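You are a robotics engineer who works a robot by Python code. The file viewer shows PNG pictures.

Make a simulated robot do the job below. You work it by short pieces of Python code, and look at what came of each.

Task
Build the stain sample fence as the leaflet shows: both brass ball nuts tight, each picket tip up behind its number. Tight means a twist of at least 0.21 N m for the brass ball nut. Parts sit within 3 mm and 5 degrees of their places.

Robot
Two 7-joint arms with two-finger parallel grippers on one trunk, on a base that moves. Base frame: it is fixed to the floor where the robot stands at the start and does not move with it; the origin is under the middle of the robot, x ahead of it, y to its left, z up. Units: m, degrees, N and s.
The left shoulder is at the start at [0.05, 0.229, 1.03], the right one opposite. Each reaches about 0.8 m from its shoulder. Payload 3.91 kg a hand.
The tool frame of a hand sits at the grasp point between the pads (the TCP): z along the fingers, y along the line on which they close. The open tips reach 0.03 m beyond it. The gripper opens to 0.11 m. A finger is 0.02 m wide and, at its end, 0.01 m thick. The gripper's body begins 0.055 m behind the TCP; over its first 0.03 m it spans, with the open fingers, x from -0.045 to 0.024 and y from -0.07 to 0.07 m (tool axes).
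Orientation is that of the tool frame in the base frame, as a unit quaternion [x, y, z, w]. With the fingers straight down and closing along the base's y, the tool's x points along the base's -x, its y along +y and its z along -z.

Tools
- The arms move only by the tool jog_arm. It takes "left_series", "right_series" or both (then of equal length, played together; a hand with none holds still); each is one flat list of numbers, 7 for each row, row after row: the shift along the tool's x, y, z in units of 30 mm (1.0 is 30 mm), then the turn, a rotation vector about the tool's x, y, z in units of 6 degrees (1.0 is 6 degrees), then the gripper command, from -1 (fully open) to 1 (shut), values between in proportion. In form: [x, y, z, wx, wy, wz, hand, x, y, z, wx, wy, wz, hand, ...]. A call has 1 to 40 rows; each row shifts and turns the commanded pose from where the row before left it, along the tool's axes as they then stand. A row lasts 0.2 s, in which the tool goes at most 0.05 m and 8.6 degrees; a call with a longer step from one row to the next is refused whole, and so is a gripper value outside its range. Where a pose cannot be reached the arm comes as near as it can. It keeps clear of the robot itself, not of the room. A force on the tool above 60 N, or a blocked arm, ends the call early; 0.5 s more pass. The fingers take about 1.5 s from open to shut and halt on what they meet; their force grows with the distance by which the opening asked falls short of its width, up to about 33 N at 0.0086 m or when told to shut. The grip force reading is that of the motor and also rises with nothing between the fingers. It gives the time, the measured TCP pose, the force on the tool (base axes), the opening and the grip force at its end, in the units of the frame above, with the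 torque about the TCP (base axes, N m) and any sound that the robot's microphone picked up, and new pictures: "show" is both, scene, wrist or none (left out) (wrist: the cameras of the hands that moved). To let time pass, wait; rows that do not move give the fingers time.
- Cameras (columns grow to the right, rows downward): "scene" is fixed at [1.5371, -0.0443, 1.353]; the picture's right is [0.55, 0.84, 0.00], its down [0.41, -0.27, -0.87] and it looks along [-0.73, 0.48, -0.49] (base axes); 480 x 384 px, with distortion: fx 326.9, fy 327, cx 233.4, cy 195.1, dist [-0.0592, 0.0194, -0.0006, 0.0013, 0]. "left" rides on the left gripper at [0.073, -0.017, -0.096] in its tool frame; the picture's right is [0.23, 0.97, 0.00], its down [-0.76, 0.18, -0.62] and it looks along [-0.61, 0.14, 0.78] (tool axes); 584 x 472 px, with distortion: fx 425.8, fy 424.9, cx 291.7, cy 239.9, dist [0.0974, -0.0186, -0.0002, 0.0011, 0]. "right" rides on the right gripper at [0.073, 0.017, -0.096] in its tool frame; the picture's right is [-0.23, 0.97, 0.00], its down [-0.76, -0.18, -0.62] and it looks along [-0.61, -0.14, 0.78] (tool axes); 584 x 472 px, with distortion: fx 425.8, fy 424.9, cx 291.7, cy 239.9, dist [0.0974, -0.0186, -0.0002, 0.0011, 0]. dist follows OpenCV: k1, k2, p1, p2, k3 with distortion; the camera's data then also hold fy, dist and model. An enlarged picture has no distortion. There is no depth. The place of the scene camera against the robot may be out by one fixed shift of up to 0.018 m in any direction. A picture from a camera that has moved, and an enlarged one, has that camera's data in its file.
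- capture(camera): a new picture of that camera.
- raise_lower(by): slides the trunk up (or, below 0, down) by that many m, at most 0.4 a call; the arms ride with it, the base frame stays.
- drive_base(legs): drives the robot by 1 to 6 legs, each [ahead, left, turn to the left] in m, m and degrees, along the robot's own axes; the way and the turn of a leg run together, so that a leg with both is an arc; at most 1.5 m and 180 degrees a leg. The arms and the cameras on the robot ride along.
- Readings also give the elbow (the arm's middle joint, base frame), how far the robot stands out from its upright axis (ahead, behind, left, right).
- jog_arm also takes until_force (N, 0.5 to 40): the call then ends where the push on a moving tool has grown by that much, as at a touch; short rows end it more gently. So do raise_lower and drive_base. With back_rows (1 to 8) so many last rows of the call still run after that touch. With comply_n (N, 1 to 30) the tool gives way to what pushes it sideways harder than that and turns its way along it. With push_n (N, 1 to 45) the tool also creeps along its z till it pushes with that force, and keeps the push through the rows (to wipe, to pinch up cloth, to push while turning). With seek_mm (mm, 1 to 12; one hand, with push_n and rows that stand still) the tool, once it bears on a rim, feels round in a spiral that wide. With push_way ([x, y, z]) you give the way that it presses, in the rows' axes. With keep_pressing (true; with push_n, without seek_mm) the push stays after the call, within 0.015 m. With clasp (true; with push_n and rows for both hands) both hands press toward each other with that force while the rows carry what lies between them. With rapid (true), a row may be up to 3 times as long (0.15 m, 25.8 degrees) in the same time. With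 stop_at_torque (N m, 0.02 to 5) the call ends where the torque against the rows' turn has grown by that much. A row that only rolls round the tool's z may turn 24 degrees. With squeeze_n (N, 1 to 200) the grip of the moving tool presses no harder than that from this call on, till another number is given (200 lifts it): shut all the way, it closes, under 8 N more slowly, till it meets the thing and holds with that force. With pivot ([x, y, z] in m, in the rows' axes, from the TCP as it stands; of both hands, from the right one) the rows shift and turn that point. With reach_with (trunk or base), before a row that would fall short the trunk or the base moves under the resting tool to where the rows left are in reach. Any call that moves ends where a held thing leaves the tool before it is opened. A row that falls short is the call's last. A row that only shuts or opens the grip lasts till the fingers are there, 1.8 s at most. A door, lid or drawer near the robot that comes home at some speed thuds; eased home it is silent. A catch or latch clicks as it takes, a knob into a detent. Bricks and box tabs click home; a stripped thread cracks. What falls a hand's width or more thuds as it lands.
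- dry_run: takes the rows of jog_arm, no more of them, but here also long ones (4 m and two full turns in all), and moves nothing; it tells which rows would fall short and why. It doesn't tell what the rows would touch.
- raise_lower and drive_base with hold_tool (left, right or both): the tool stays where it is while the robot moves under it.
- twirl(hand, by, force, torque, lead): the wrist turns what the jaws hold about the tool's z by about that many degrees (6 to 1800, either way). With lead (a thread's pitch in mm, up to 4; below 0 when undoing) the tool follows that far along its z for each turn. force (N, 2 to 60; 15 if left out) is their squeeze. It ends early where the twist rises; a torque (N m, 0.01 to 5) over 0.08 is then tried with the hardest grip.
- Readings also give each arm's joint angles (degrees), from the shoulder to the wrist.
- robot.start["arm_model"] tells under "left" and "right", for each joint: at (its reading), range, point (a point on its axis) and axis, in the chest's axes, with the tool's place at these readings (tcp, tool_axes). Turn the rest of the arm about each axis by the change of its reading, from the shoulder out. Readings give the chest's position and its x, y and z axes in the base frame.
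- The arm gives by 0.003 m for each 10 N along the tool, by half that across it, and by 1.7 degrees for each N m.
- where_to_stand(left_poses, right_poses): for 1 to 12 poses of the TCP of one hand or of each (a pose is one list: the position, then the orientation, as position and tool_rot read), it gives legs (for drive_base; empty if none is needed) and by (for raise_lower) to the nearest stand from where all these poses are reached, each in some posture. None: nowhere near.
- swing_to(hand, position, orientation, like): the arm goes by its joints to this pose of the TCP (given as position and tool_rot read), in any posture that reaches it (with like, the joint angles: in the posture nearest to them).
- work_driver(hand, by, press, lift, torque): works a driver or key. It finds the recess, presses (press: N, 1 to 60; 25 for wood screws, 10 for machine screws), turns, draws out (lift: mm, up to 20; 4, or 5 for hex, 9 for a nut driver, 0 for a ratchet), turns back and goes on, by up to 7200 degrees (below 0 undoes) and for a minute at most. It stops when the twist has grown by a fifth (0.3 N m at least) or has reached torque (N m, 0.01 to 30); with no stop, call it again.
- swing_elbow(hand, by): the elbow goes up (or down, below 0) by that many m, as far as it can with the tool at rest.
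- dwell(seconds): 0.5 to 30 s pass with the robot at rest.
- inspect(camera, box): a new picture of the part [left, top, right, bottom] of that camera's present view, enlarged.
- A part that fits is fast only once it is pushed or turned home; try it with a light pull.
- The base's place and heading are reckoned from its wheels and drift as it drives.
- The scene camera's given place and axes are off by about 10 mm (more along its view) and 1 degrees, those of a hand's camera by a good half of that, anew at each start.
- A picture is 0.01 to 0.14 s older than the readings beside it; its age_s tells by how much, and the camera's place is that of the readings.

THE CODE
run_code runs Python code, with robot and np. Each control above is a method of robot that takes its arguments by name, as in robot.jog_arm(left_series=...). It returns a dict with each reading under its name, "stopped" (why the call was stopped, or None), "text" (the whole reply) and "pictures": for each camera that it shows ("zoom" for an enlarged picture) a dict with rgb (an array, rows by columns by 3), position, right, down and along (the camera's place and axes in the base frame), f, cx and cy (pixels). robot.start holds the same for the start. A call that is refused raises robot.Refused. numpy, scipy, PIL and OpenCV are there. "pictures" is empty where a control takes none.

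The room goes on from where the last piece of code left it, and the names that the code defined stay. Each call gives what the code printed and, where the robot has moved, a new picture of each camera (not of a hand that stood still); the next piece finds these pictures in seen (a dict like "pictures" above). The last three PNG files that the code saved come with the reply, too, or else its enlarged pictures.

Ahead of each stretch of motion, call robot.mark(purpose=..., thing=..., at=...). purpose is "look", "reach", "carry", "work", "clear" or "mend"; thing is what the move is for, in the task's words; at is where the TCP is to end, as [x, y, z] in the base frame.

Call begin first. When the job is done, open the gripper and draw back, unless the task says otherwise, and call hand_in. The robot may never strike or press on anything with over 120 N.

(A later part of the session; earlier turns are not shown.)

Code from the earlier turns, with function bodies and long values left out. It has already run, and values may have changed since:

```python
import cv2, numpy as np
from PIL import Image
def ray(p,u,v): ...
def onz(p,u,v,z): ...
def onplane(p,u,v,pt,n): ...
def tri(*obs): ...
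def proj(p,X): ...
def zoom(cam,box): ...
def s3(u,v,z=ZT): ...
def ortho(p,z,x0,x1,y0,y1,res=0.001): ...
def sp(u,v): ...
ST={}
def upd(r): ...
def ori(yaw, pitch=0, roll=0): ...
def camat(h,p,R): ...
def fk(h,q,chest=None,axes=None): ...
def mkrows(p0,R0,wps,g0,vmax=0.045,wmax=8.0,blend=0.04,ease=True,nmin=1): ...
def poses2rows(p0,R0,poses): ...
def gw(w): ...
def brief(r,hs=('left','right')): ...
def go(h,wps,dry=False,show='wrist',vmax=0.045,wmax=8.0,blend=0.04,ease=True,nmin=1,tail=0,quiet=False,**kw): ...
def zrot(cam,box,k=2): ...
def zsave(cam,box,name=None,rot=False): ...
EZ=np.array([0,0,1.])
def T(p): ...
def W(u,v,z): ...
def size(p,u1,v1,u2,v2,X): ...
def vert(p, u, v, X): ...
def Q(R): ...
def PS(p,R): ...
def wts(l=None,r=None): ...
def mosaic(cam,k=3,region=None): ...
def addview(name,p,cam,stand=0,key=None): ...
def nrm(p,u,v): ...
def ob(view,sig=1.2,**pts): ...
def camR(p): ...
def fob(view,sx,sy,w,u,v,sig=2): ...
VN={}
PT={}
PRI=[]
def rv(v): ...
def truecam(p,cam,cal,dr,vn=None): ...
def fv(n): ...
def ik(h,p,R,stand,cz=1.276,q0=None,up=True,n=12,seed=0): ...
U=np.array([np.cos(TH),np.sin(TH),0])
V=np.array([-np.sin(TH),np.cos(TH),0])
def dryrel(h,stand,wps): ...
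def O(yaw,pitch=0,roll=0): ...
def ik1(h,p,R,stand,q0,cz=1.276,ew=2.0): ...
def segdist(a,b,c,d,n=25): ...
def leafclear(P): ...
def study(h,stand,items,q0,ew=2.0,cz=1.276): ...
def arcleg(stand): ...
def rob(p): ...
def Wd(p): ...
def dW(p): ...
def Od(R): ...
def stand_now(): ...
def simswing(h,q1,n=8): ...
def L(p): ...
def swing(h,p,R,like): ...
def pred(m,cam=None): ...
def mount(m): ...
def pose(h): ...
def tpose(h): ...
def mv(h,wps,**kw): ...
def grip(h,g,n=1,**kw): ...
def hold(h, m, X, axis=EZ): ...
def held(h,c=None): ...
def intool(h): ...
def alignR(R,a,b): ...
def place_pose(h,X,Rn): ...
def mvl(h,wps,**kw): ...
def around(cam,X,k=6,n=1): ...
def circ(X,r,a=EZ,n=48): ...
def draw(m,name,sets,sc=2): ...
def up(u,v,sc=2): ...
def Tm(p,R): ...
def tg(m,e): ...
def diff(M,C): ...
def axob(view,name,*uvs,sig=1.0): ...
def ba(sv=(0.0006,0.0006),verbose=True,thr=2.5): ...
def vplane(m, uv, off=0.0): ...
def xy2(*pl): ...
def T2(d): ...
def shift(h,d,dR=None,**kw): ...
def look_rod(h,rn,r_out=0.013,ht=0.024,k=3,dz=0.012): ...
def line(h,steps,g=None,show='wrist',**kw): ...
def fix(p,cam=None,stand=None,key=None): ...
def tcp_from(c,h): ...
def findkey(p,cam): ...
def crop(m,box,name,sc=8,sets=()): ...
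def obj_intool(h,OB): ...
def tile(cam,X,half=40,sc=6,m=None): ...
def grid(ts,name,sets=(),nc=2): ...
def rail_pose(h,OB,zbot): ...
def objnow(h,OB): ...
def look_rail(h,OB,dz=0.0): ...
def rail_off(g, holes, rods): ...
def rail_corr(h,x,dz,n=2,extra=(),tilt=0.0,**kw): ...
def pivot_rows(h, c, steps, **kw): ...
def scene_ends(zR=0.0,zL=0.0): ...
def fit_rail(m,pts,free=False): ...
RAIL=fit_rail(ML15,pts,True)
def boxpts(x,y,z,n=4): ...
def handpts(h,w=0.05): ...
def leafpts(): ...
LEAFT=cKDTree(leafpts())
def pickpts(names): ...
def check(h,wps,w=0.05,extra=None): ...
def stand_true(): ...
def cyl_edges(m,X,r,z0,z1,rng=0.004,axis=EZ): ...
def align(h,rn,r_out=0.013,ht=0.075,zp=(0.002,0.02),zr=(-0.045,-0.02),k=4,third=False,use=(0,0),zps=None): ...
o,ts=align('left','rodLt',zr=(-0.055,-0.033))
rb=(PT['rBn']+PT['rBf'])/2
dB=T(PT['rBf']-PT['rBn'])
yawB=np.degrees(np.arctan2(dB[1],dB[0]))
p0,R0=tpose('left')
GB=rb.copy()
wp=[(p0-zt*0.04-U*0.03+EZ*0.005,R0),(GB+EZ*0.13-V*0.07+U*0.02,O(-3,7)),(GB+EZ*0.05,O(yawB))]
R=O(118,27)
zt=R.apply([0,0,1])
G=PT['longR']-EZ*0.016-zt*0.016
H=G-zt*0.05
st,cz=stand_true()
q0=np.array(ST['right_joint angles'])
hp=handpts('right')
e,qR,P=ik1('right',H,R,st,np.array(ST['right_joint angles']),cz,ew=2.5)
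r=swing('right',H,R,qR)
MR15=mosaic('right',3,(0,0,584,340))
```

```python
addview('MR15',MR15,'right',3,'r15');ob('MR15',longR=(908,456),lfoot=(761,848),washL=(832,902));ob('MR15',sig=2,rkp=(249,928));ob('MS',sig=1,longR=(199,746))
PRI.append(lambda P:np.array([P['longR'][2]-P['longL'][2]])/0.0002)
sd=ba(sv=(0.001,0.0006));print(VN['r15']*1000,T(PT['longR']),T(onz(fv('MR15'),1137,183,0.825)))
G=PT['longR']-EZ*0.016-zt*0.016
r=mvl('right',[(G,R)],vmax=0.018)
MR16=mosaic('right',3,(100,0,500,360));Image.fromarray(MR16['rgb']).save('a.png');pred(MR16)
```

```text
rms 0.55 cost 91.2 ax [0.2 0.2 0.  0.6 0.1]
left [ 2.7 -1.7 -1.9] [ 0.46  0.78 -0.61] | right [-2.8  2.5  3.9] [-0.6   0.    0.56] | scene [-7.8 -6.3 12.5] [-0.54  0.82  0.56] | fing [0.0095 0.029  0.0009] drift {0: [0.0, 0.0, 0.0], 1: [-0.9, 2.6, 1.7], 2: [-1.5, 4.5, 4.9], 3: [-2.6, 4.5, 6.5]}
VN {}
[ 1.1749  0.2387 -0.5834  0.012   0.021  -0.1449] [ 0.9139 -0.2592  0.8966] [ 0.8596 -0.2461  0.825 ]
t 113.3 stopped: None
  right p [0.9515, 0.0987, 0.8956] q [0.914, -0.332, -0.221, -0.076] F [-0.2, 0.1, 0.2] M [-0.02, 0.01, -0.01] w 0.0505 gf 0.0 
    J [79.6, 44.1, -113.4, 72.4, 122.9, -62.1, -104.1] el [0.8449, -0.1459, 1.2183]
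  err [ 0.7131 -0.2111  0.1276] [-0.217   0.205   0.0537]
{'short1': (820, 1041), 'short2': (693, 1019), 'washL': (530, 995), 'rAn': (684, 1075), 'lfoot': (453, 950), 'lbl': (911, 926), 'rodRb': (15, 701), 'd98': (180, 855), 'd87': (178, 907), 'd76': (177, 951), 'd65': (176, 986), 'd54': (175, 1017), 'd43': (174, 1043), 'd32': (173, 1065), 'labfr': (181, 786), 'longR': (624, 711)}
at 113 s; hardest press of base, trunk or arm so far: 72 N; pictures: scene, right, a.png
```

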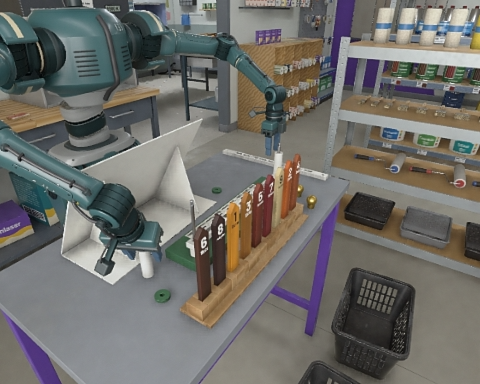

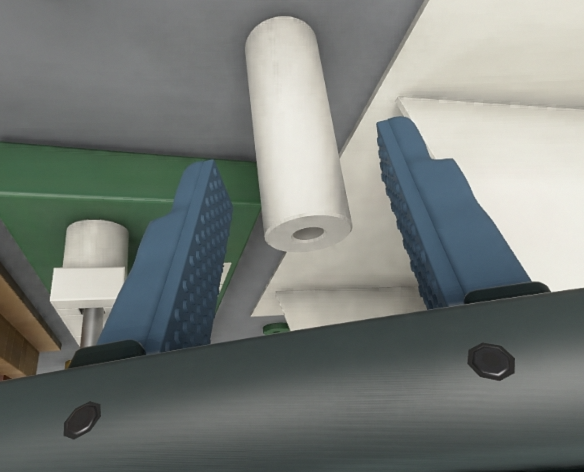

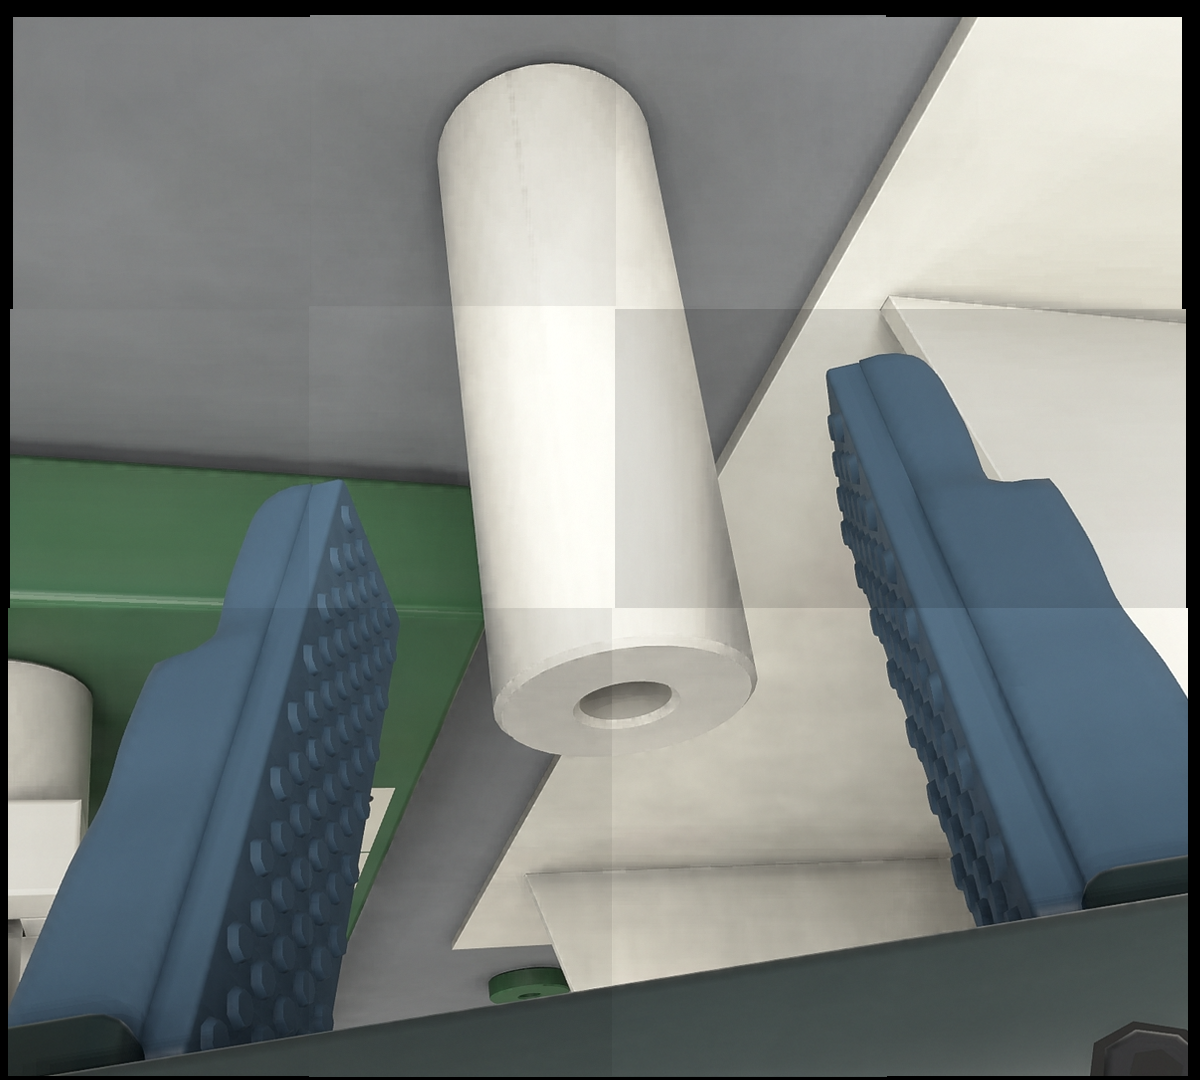

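```python
addview('MR16',MR16,'right',3,'r16');ob('MR16',sig=1.5,longR=(626,705),lfoot=(452,949),washL=(529,995))
sd=ba(sv=(0.001,0.0006),verbose=False);print(VN['r16']*1000)
r=grip('right',1.0,squeeze_n=28)
MR17=mosaic('right',3,(200,5,400,275));f=fix(MR17)
draw(MR17,'b.png',[(circ(PT['longR'],.0052,n=12),(255,0,0)),(circ(PT['longR']-EZ*.0745,.013,n=24),(255,0,0))],sc=1)
hold('right',MR17,PT['longR']);print(intool('right'))
p0,R0=tpose('right');p,R=place_pose('right',PT['rodRt']+EZ*(0.075+0.005),O(80,27))
wp=[(p0+EZ*0.05+U*0.015-V*0.005,R0),(W(0.95,-0.24,1.08),O(100,27)),(p+EZ*0.025-V*0.01,R),(p,R)]
check('right',wp,w=0.026);check('right',wp+[(p-EZ*0.113,R)],w=0.026)
```

```text
[-0.2352  0.3768  0.2474 -0.0859 -0.0217  0.168 ]
t 114.5 stopped: None
  right p [0.9516, 0.0987, 0.8956] q [0.914, -0.332, -0.221, -0.077] F [-0.6, -1.1, 0.2] M [0.03, -0.02, 0.0] w 0.0252 gf 25.3 
    J [79.6, 44.2, -113.3, 72.4, 122.9, -62.0, -104.2] el [0.8449, -0.1459, 1.2183]
(array([-0.0073,  0.0007,  0.0025]), array([-0.454 ,  0.0048, -0.891 ]))
{'hand_leaf': 0.038, 'arm_leaf': 0.035, 'hand_rack': 0.057, 'table': 0.051, 'err': 0.002, 'reach': 0.515} q [ 103.   41. -114.   87.  121.  -55.  -46.] el [ 0.737 -0.439  1.317]
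{'hand_leaf': 0.038, 'arm_leaf': 0.035, 'hand_rack': 0.034, 'table': 0.051, 'err': 0.002, 'reach': 0.515} q [  90.   38. -116.   81.  118.  -45.  -52.] el [ 0.752 -0.424  1.262]
at 115 s; hardest press of base, trunk or arm so far: 72 N; pictures: scene, right, b.png
```

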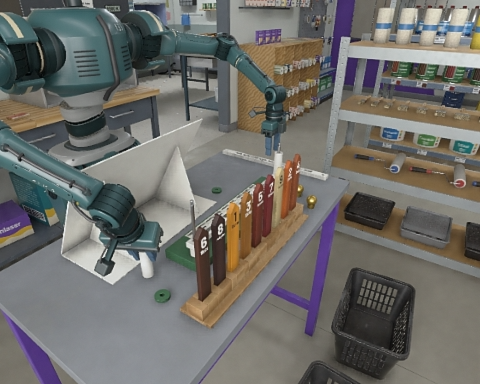

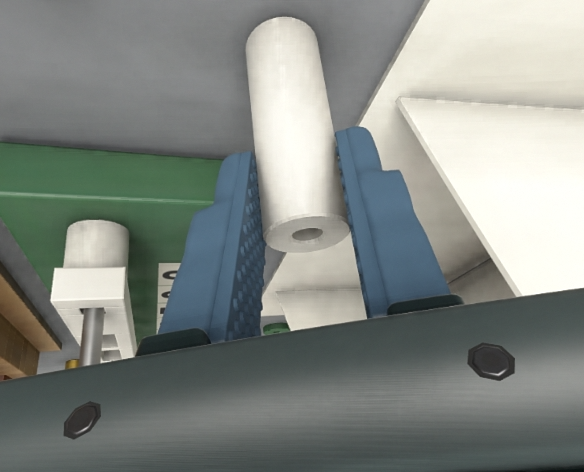

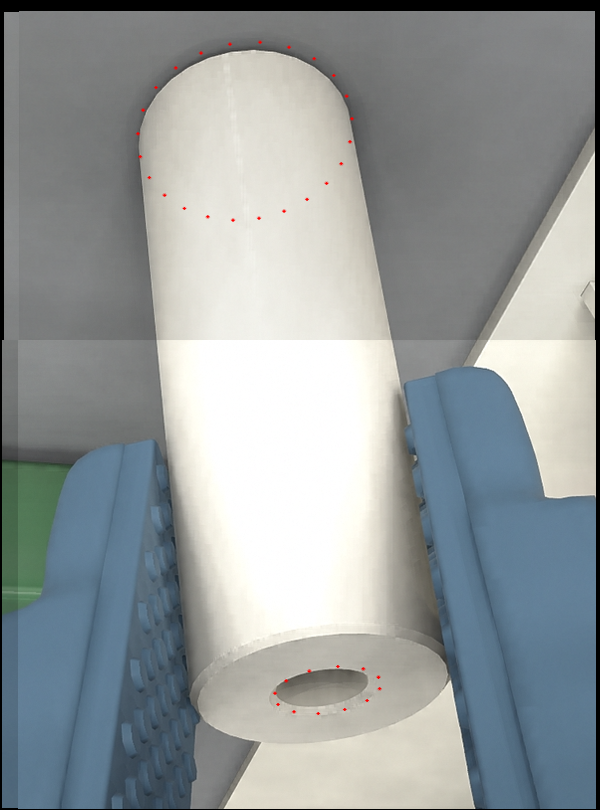

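```python
X=onz(f,321.5,691,PT['longR'][2]);a=X-(PT['longR']-EZ*0.0745);a/=np.linalg.norm(a);hold('right',MR17,X,a);print(intool('right'))
p,R=place_pose('right',PT['rodRt']+EZ*(0.075+0.005),O(80,27))
wp=[(p0+EZ*0.05+U*0.015-V*0.005,R0),(W(0.95,-0.24,1.08),O(100,27)),(p+EZ*0.025-V*0.01,R),(p,R)]
robot.mark(purpose='carry',thing='long spacer',at=L(Wd(p-EZ*0.113)))
r=mvl('right',wp,blend=0.02,vmax=0.035);print([l for l in r['text'].split('\n') if 'trunk' in l or 'sound' in l or 'chest p' in l])
o,ts=align('right','rodRt',zr=(-0.035,-0.018))
```

```text
(array([-0.0072,  0.0001,  0.0024]), array([-0.4524, -0.0025, -0.8918]))
t 117.3 stopped: None
  right p [0.972, 0.2075, 1.0727] q [0.756, -0.613, -0.179, -0.147] F [1.5, -0.2, 0.2] M [-0.01, -0.03, -0.01] w 0.0252 gf 25.2 
    J [103.1, 41.3, -114.6, 87.3, 120.5, -54.5, -46.0] el [0.8482, -0.1311, 1.3164]
  err [-1.1604 -0.0951 -1.522 ] [-0.0383  0.1028  0.0031]
['trunk travel left (down, up): [-0.492, 0.011]', 'chest position: [0.4198, 0.1492, 1.2705]', 'hardest press of base, trunk or arm so far: 72 N']
model [-1.25  0.35  3.48] tilt [ 0.11 -0.  ]
   right rod [(np.float64(1.3), 3), (np.float64(1.15), 6)] part [(np.float64(-0.05), 164), (np.float64(-0.2), 68)] lateral -0.05 [-0.95  0.3 ]
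   scene rod [(np.float64(0.3), 65), (np.float64(0.25), 109)] part [(np.float64(2.15), 10), (np.float64(1.7), 44)] lateral 0.95 [0.74 0.67]
offset u,v [0.37 1.02]
at 117 s; hardest press of base, trunk or arm so far: 72 N; pictures: scene, right, a.png
```

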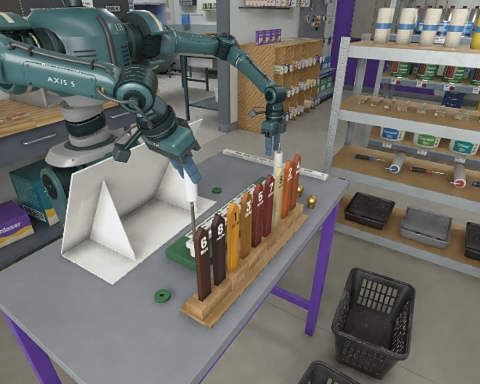

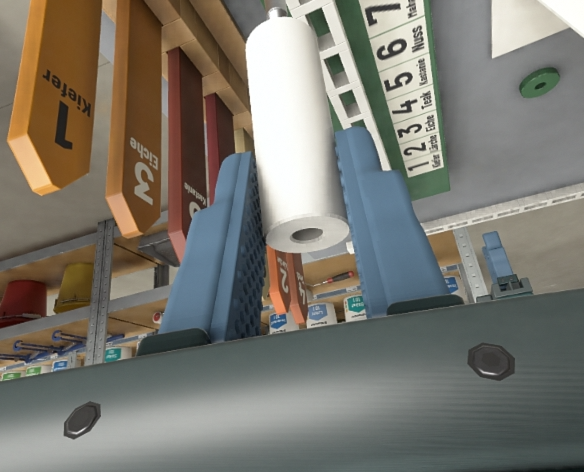

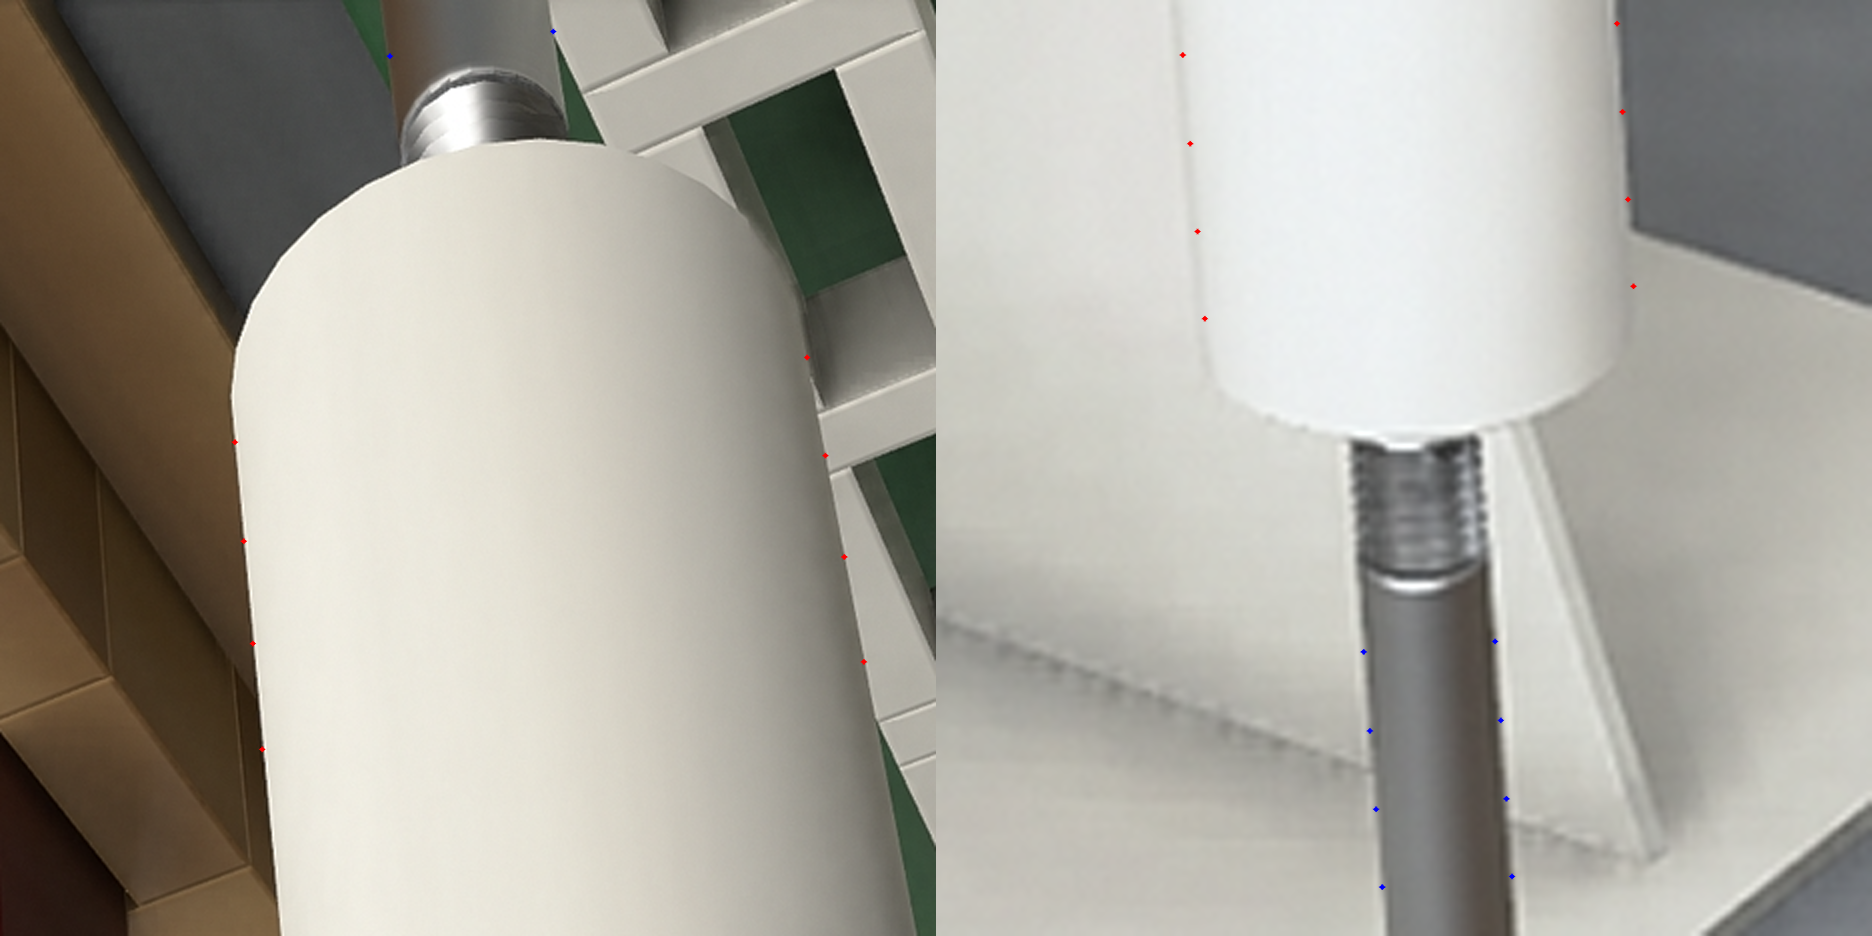

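```python
o=0.0003*U+0.00085*V
r=line('right',[-o-EZ*0.002,-EZ*0.005,-EZ*0.0045],until_force=4,show='none')
o,ts=align('right','rodRt',zr=(-0.035,-0.028),zps=(0.012,0.035))
```

```text
t 118.3 stopped: None
  right p [0.9724, 0.2073, 1.0627] q [0.756, -0.612, -0.181, -0.147] F [-0.1, 0.3, -0.2] M [-0.02, -0.01, 0.02] w 0.0252 gf 25.4 
    J [101.8, 41.5, -114.7, 87.2, 119.9, -53.6, -46.4] el [0.8476, -0.1288, 1.3106]
  moved [ -0.7  -1.7 -10.2] asked [ -0.3  -0.8 -11.5] at [ 0.977  -0.1736  1.0632]
model [-1.89 -1.19 -6.72] tilt [ 0.07 -0.15]
   right rod [(np.float64(1.1), 13), (np.float64(1.1), 43)] part [(np.float64(-0.05), 147), (np.float64(-0.2), 53)] lateral 0.23 [-0.95  0.3 ]
   scene rod [(np.float64(0.3), 58), (np.float64(0.25), 90)] part [(np.float64(2.4), 12), (np.float64(1.85), 41)] lateral -0.35 [0.74 0.67]
offset u,v [-0.3 -0.2]
at 118 s; hardest press of base, trunk or arm so far: 72 N; pictures: scene, right, a.png
```

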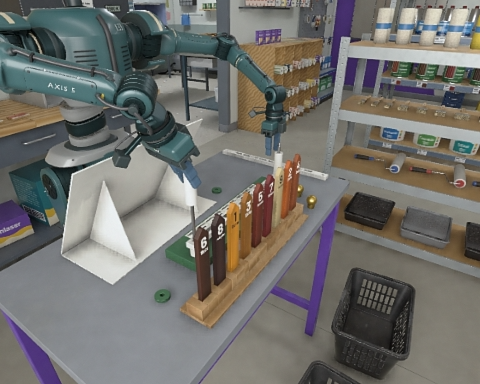

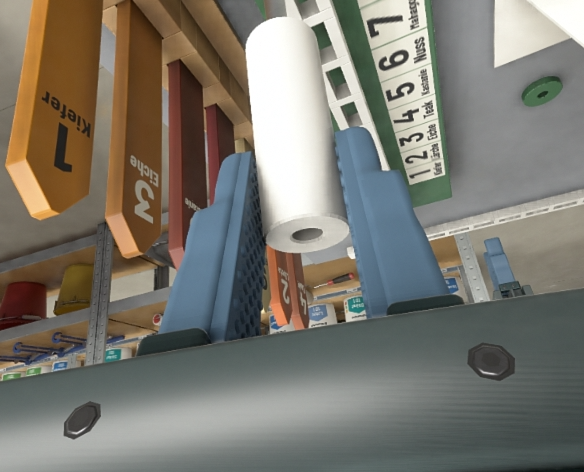

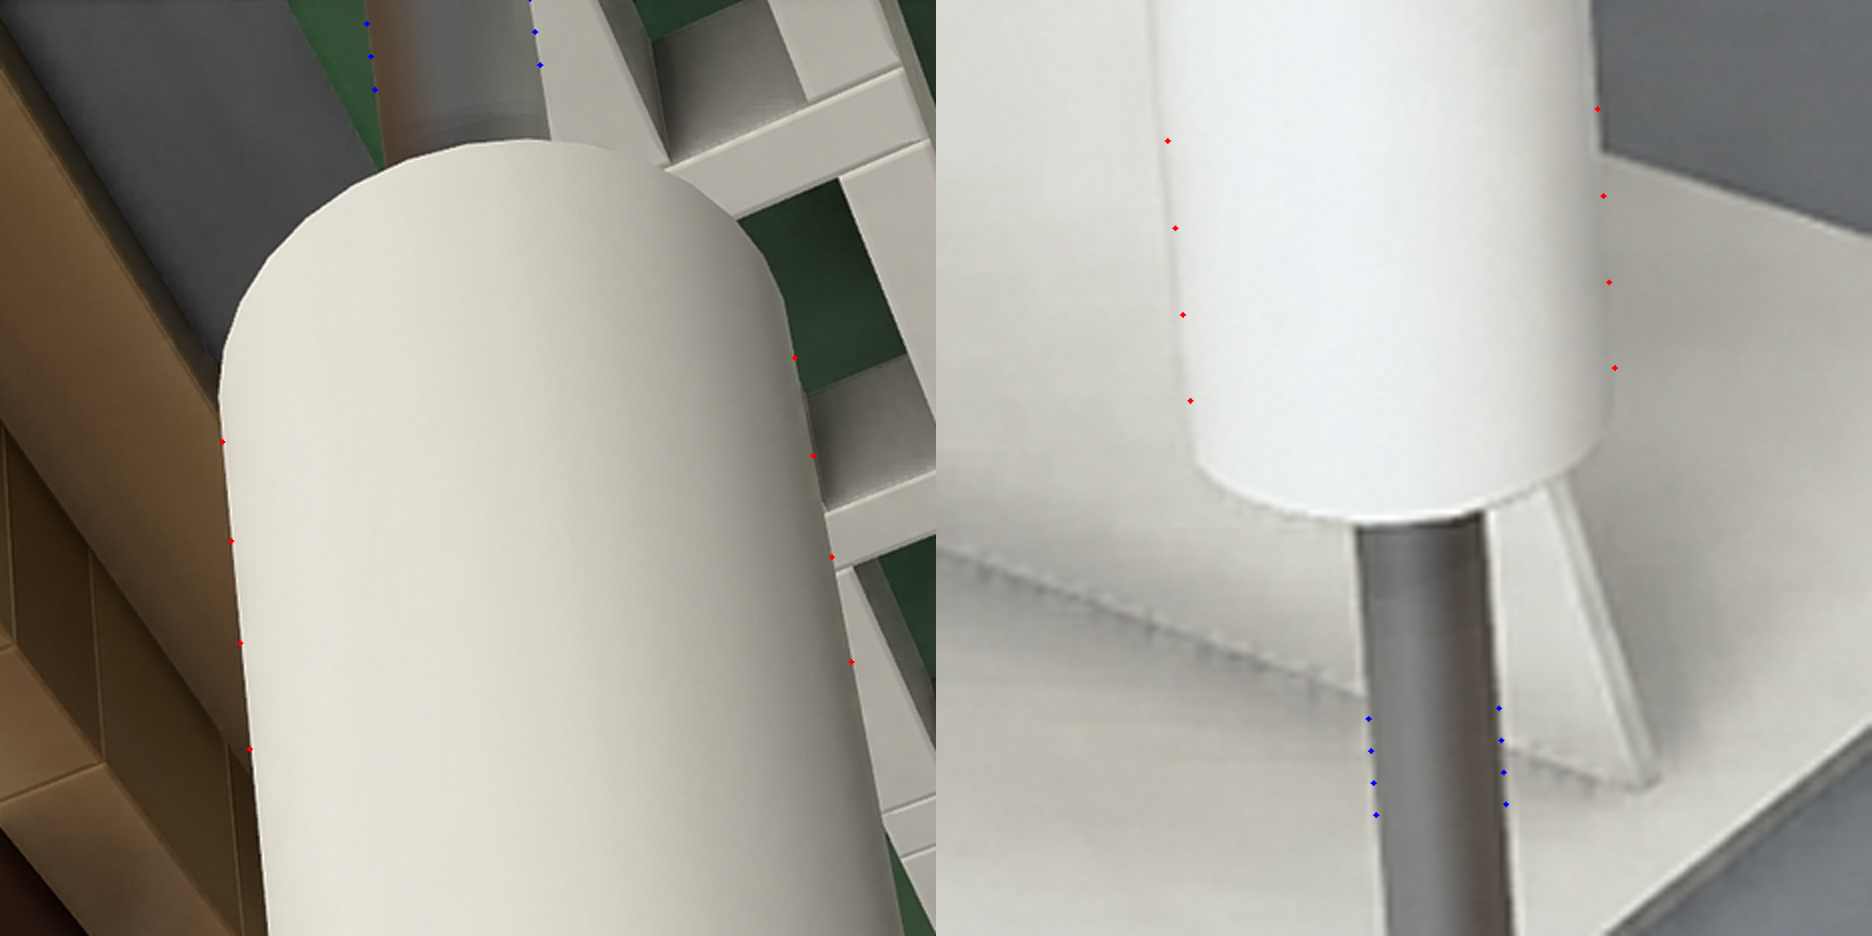

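```python
o=-0.00037*U-0.0004*V
r=line('right',[-o,-EZ*0.001,-EZ*0.002,-EZ*0.003]+[-EZ*0.005]*18+[-EZ*0.002]*4,until_force=5,comply_n=2)
```

```text
t 124.2 stopped: stopped in row 26 (right hand): the force on the tool changed by as much as was asked; the commanded pose now lies on the row's line, as far along as the tool got
  right p [0.9734, 0.2064, 0.9619] q [0.755, -0.613, -0.18, -0.147] F [-0.4, -0.7, -0.3] M [0.0, 0.0, -0.01] w 0.0252 gf 25.2 
    J [88.5, 38.7, -113.8, 81.3, 115.3, -45.7, -50.7] el [0.8568, -0.1163, 1.2548]
  moved [   1.3    1.  -100.2] asked [   0.4    0.4 -104. ] at [ 0.9783 -0.1726  0.9629]
at 124 s; hardest press of base, trunk or arm so far: 72 N; pictures: scene, right
```

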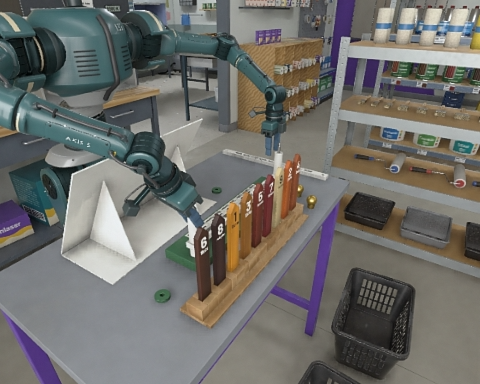

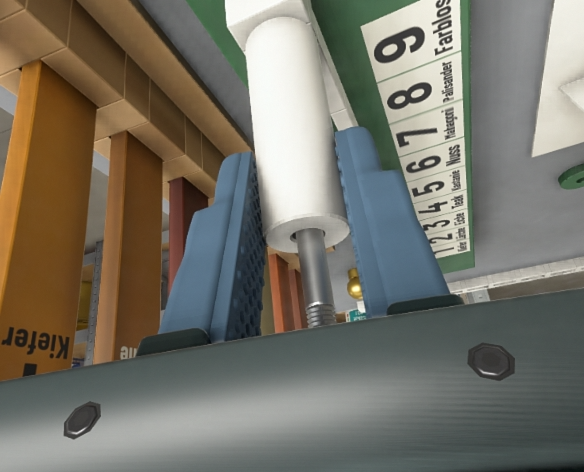

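```python
robot.mark(purpose='clear',thing='long spacer',at=L(Wd(W(0.93,-0.26,1.10))))
r=grip('right',gw(0.05))
p0,R0=tpose('right');zt=R0.apply([0,0,1])
wp=[(p0-zt*0.07,R0,gw(0.055)),(W(0.93,-0.26,1.10),O(65,22),gw(0.06))]
check('right',wp,w=0.06);c=fix(camat('right',Wd(wp[-1][0]),Od(wp[-1][1])),'right');print(proj(c,[PT['rodRt']+EZ*0.02,PT['rodRt']-EZ*0.03,PT['rodLt'],PT['washR']]).round())
r=mvl('right',wp,vmax=0.04,blend=0.03)
ML19=mosaic('left',3,(100,0,500,360));Image.fromarray(ML19['rgb']).save('b.png')
```

```text
t 125.0 stopped: None
  right p [0.9733, 0.2064, 0.9618] q [0.755, -0.613, -0.18, -0.147] F [-0.2, -0.1, 0.3] M [0.03, -0.01, 0.01] w 0.0499 gf 0.0 
    J [88.5, 38.7, -113.9, 81.3, 115.3, -45.7, -50.6] el [0.8568, -0.1163, 1.2548]
{'hand_leaf': 0.046, 'arm_leaf': 0.065, 'hand_rack': 0.036, 'table': 0.118, 'err': 0.002, 'reach': 0.486} q [ 111.   59. -117.  103.  109.  -60.  -28.] el [ 0.664 -0.504  1.327]
[[ 310.  195.]
 [ 301.  132.]
 [ 495.  317.]
 [ 128. -165.]]
t 126.5 stopped: None
  right p [0.9624, 0.1064, 1.0974] q [-0.675, 0.712, 0.13, 0.139] F [0.5, 0.1, 0.0] M [0.03, 0.0, 0.02] w 0.0596 gf 0.0 
    J [111.7, 58.9, -117.3, 102.9, 109.1, -59.6, -27.9] el [0.8039, -0.2173, 1.3258]
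  err [ 0.3819 -2.8138 -1.9265] [-0.0676 -0.1141 -0.1205]
at 126 s; hardest press of base, trunk or arm so far: 72 N; pictures: scene, right, b.png
```

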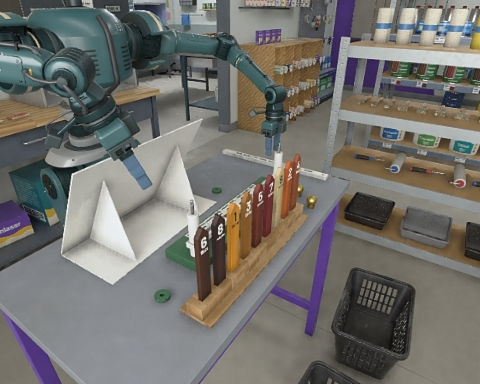

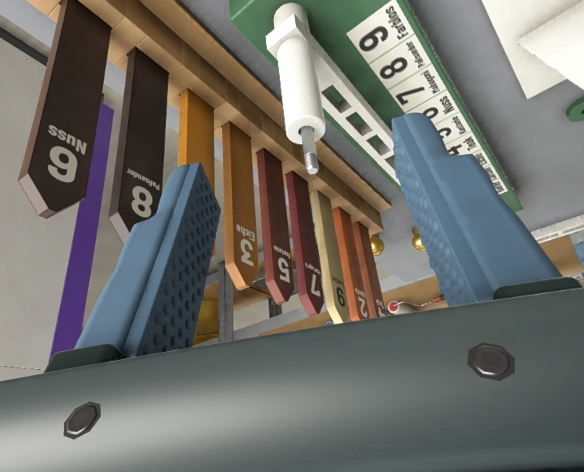

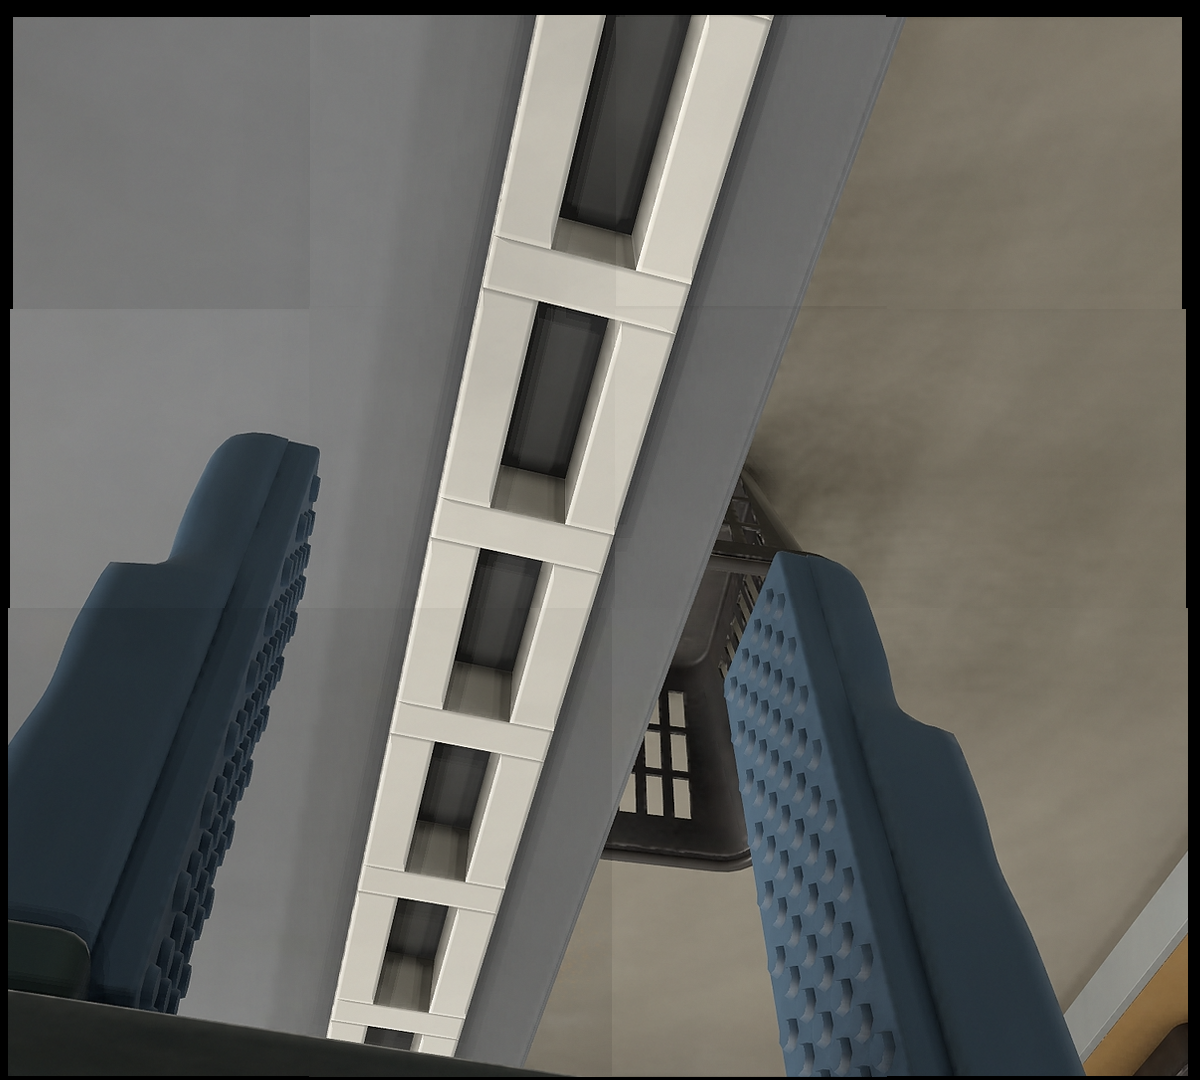

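```python
import inspect
Image.fromarray(ML19['rgb']).save('a.png');print(ML19['rgb'].shape)
```

```text
(1080, 1200, 3)
at 126 s; hardest press of base, trunk or arm so far: 72 N; pictures: a.png
```

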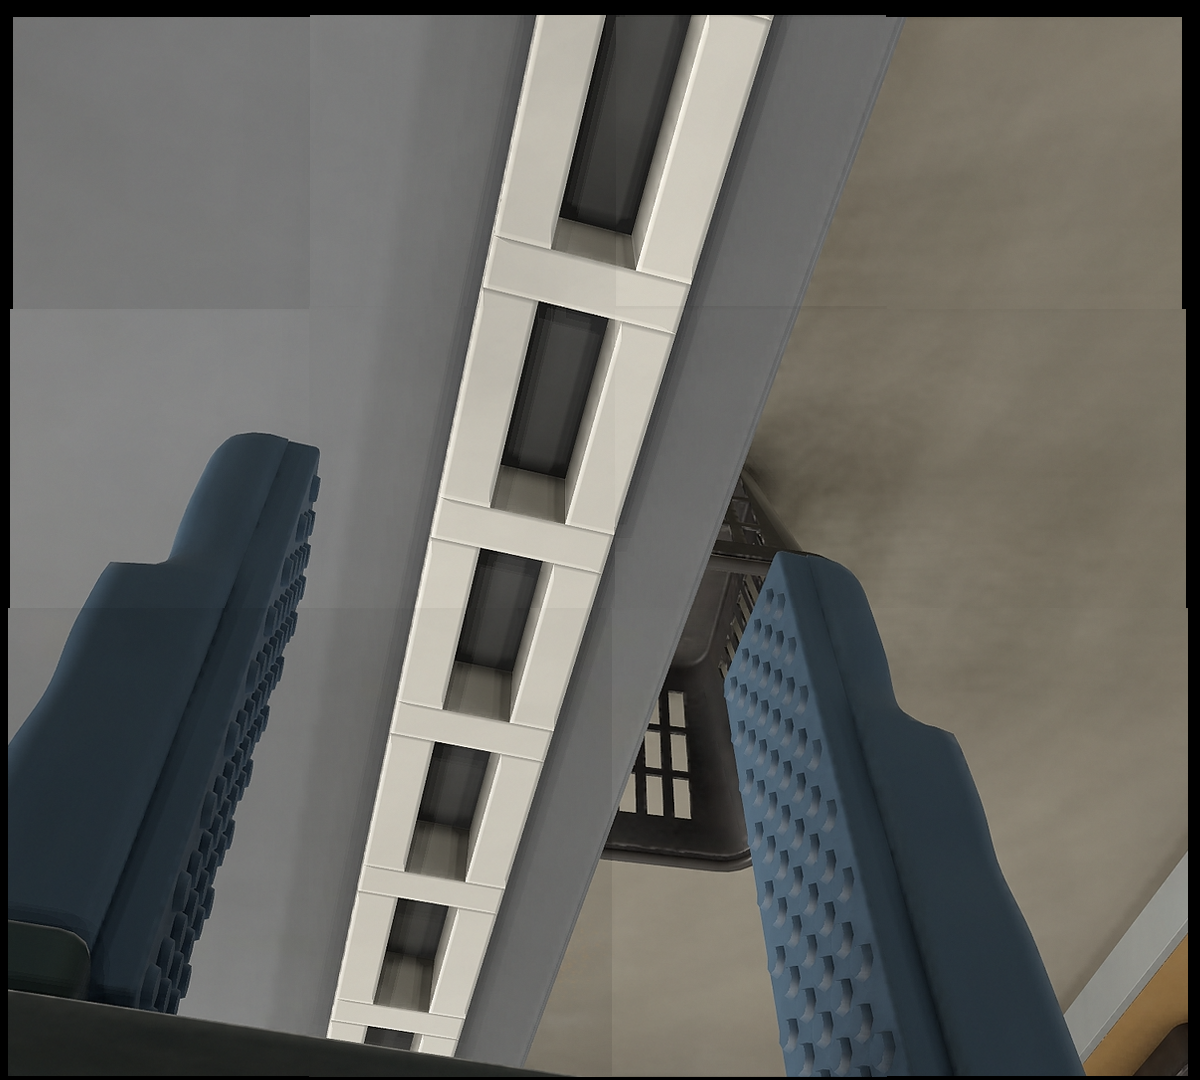

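```python
pts=[((0,-1,-1),(539,301)),((0,-1,1),(622,321)),((0,1,-1),(491,508)),((0,1,1),(566,524)),((1,-1,-1),(479,547)),((1,-1,1),(553,563)),((1,1,-1),(443,709)),((1,1,1),(510,722)),((2,-1,-1),(434,742)),((2,-1,1),(499,754)),((2,1,-1),(404,873)),((2,1,1),(465,882)),((-1,1,-1),(551,248)),((-1,1,1),(636,269))]
OBb=fit_rail(ML19,pts)
p,R=tpose('left');print(T(p),T(GB),np.degrees((R*O(yawB).inv()).as_rotvec()))
print(obj_intool('left',RAIL)[0], np.degrees(obj_intool('left',RAIL)[1].as_rotvec()))
Image.fromarray(robot.capture(camera='scene')['pictures']['scene']['rgb']).resize((1440,1152),Image.BICUBIC).save('a.png')
```

```text
rail [0.8624 0.4428 0.8349] rel yaw, roll, pitch [-0.0459 -0.0102 -0.0018] [11.1324] rms 0.6557160539804197 in tool [0.0015 0.0013 0.0678]
[0.8638 0.4413 0.9027] [0.8647 0.4421 0.853 ] [ 0.169  -0.0411  0.0601]
[-0.0024 -0.0009 -0.0016] [   0.6294 -177.7632   -0.4357]
at 126 s; hardest press of base, trunk or arm so far: 72 N; pictures: a.png
```

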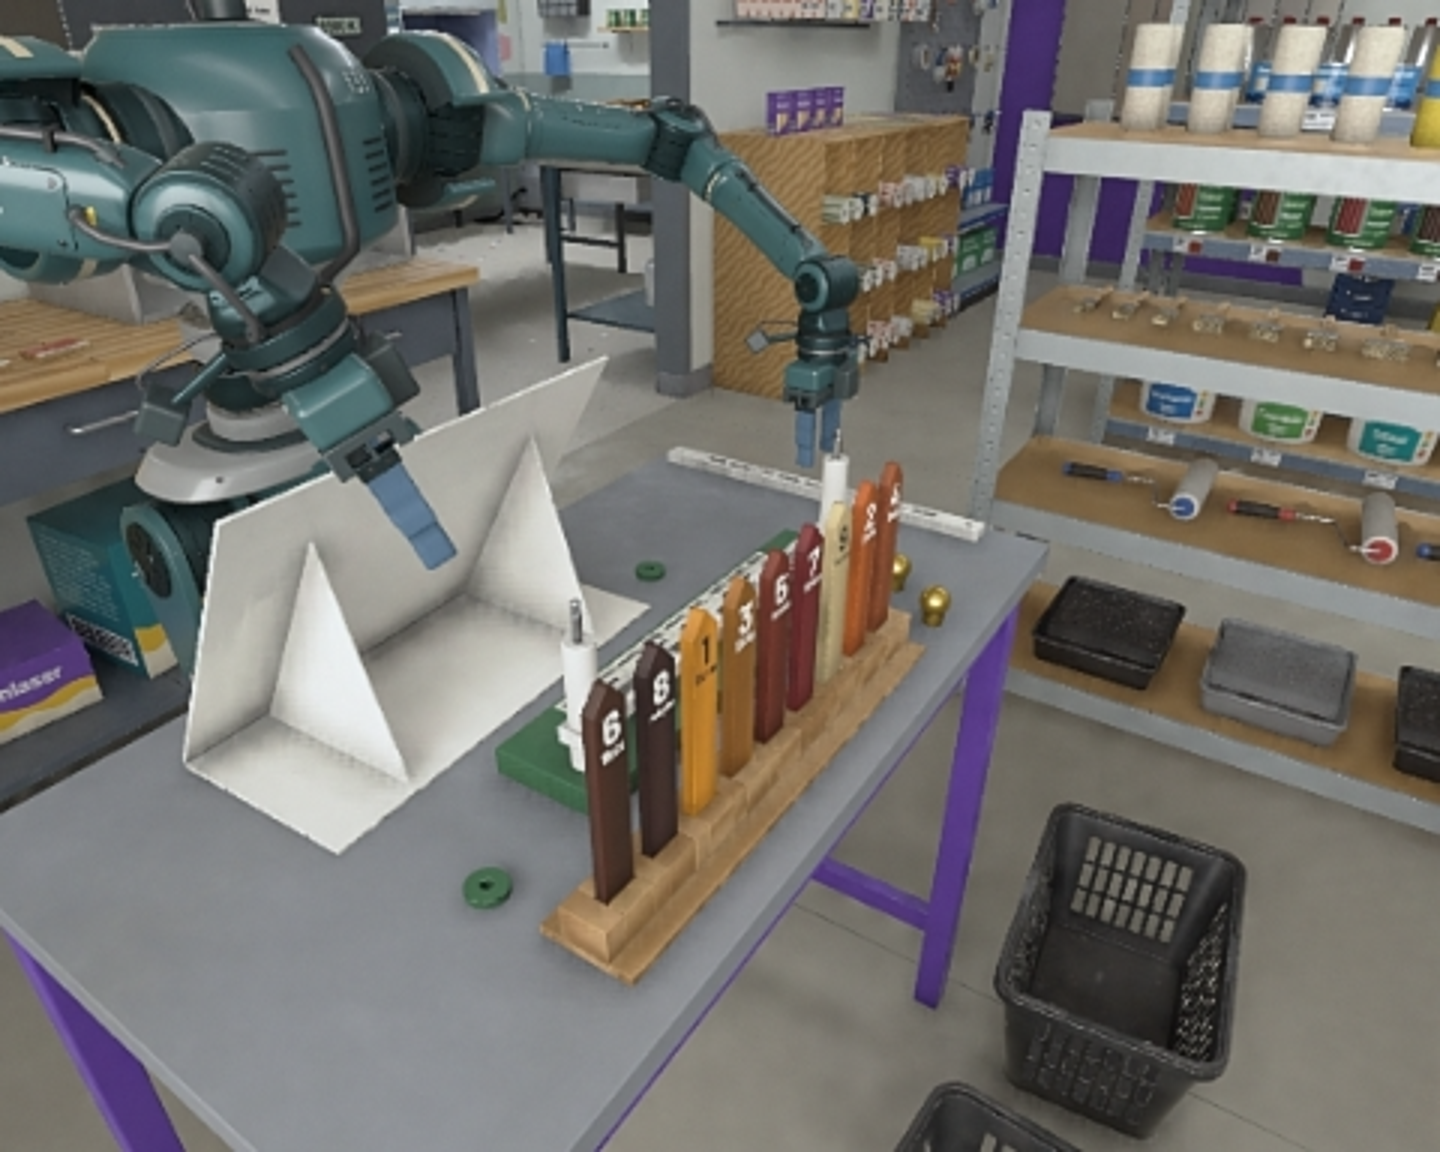

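```python
GB=W(0.8626,0.4428,0.853)
robot.mark(purpose='reach',thing='second rail',at=L(Wd(GB)))
p,R=tpose('left')
r=mv('left',[(GB,O(yawB),gw(0.044))],vmax=0.02,show='none')
print(T(tpose('left')[0]))
r=grip('left',1,squeeze_n=200)
ML20=mosaic('left',3,(100,0,500,360));Image.fromarray(ML20['rgb']).save('a.png')
X,Ro=objnow('left',OBb)
```

```text
t 127.5 stopped: None
  left p [0.6333, 0.735, 0.8543] q [-0.187, 0.982, 0.0, 0.0] F [0.2, -0.8, -0.9] M [-0.01, -0.01, 0.0] w 0.0445 gf 0.1 
    J [67.8, 67.3, -103.1, 80.3, 86.4, -55.6, 14.5] el [0.3915, 0.6879, 1.2144]
  err [-0.2218  0.4447  0.5324] [ 0.0998  0.039  -0.0611]
[0.8626 0.4433 0.8535]
t 128.3 stopped: None
  left p [0.6334, 0.735, 0.8544] q [-0.187, 0.982, 0.001, 0.0] F [0.1, -0.4, 0.0] M [0.01, -0.01, -0.01] w 0.0253 gf 33.1 
    J [67.8, 67.4, -103.1, 80.4, 86.4, -55.6, 14.6] el [0.3915, 0.6879, 1.2144]
at 128 s; hardest press of base, trunk or arm so far: 72 N; pictures: scene, left, a.png
```

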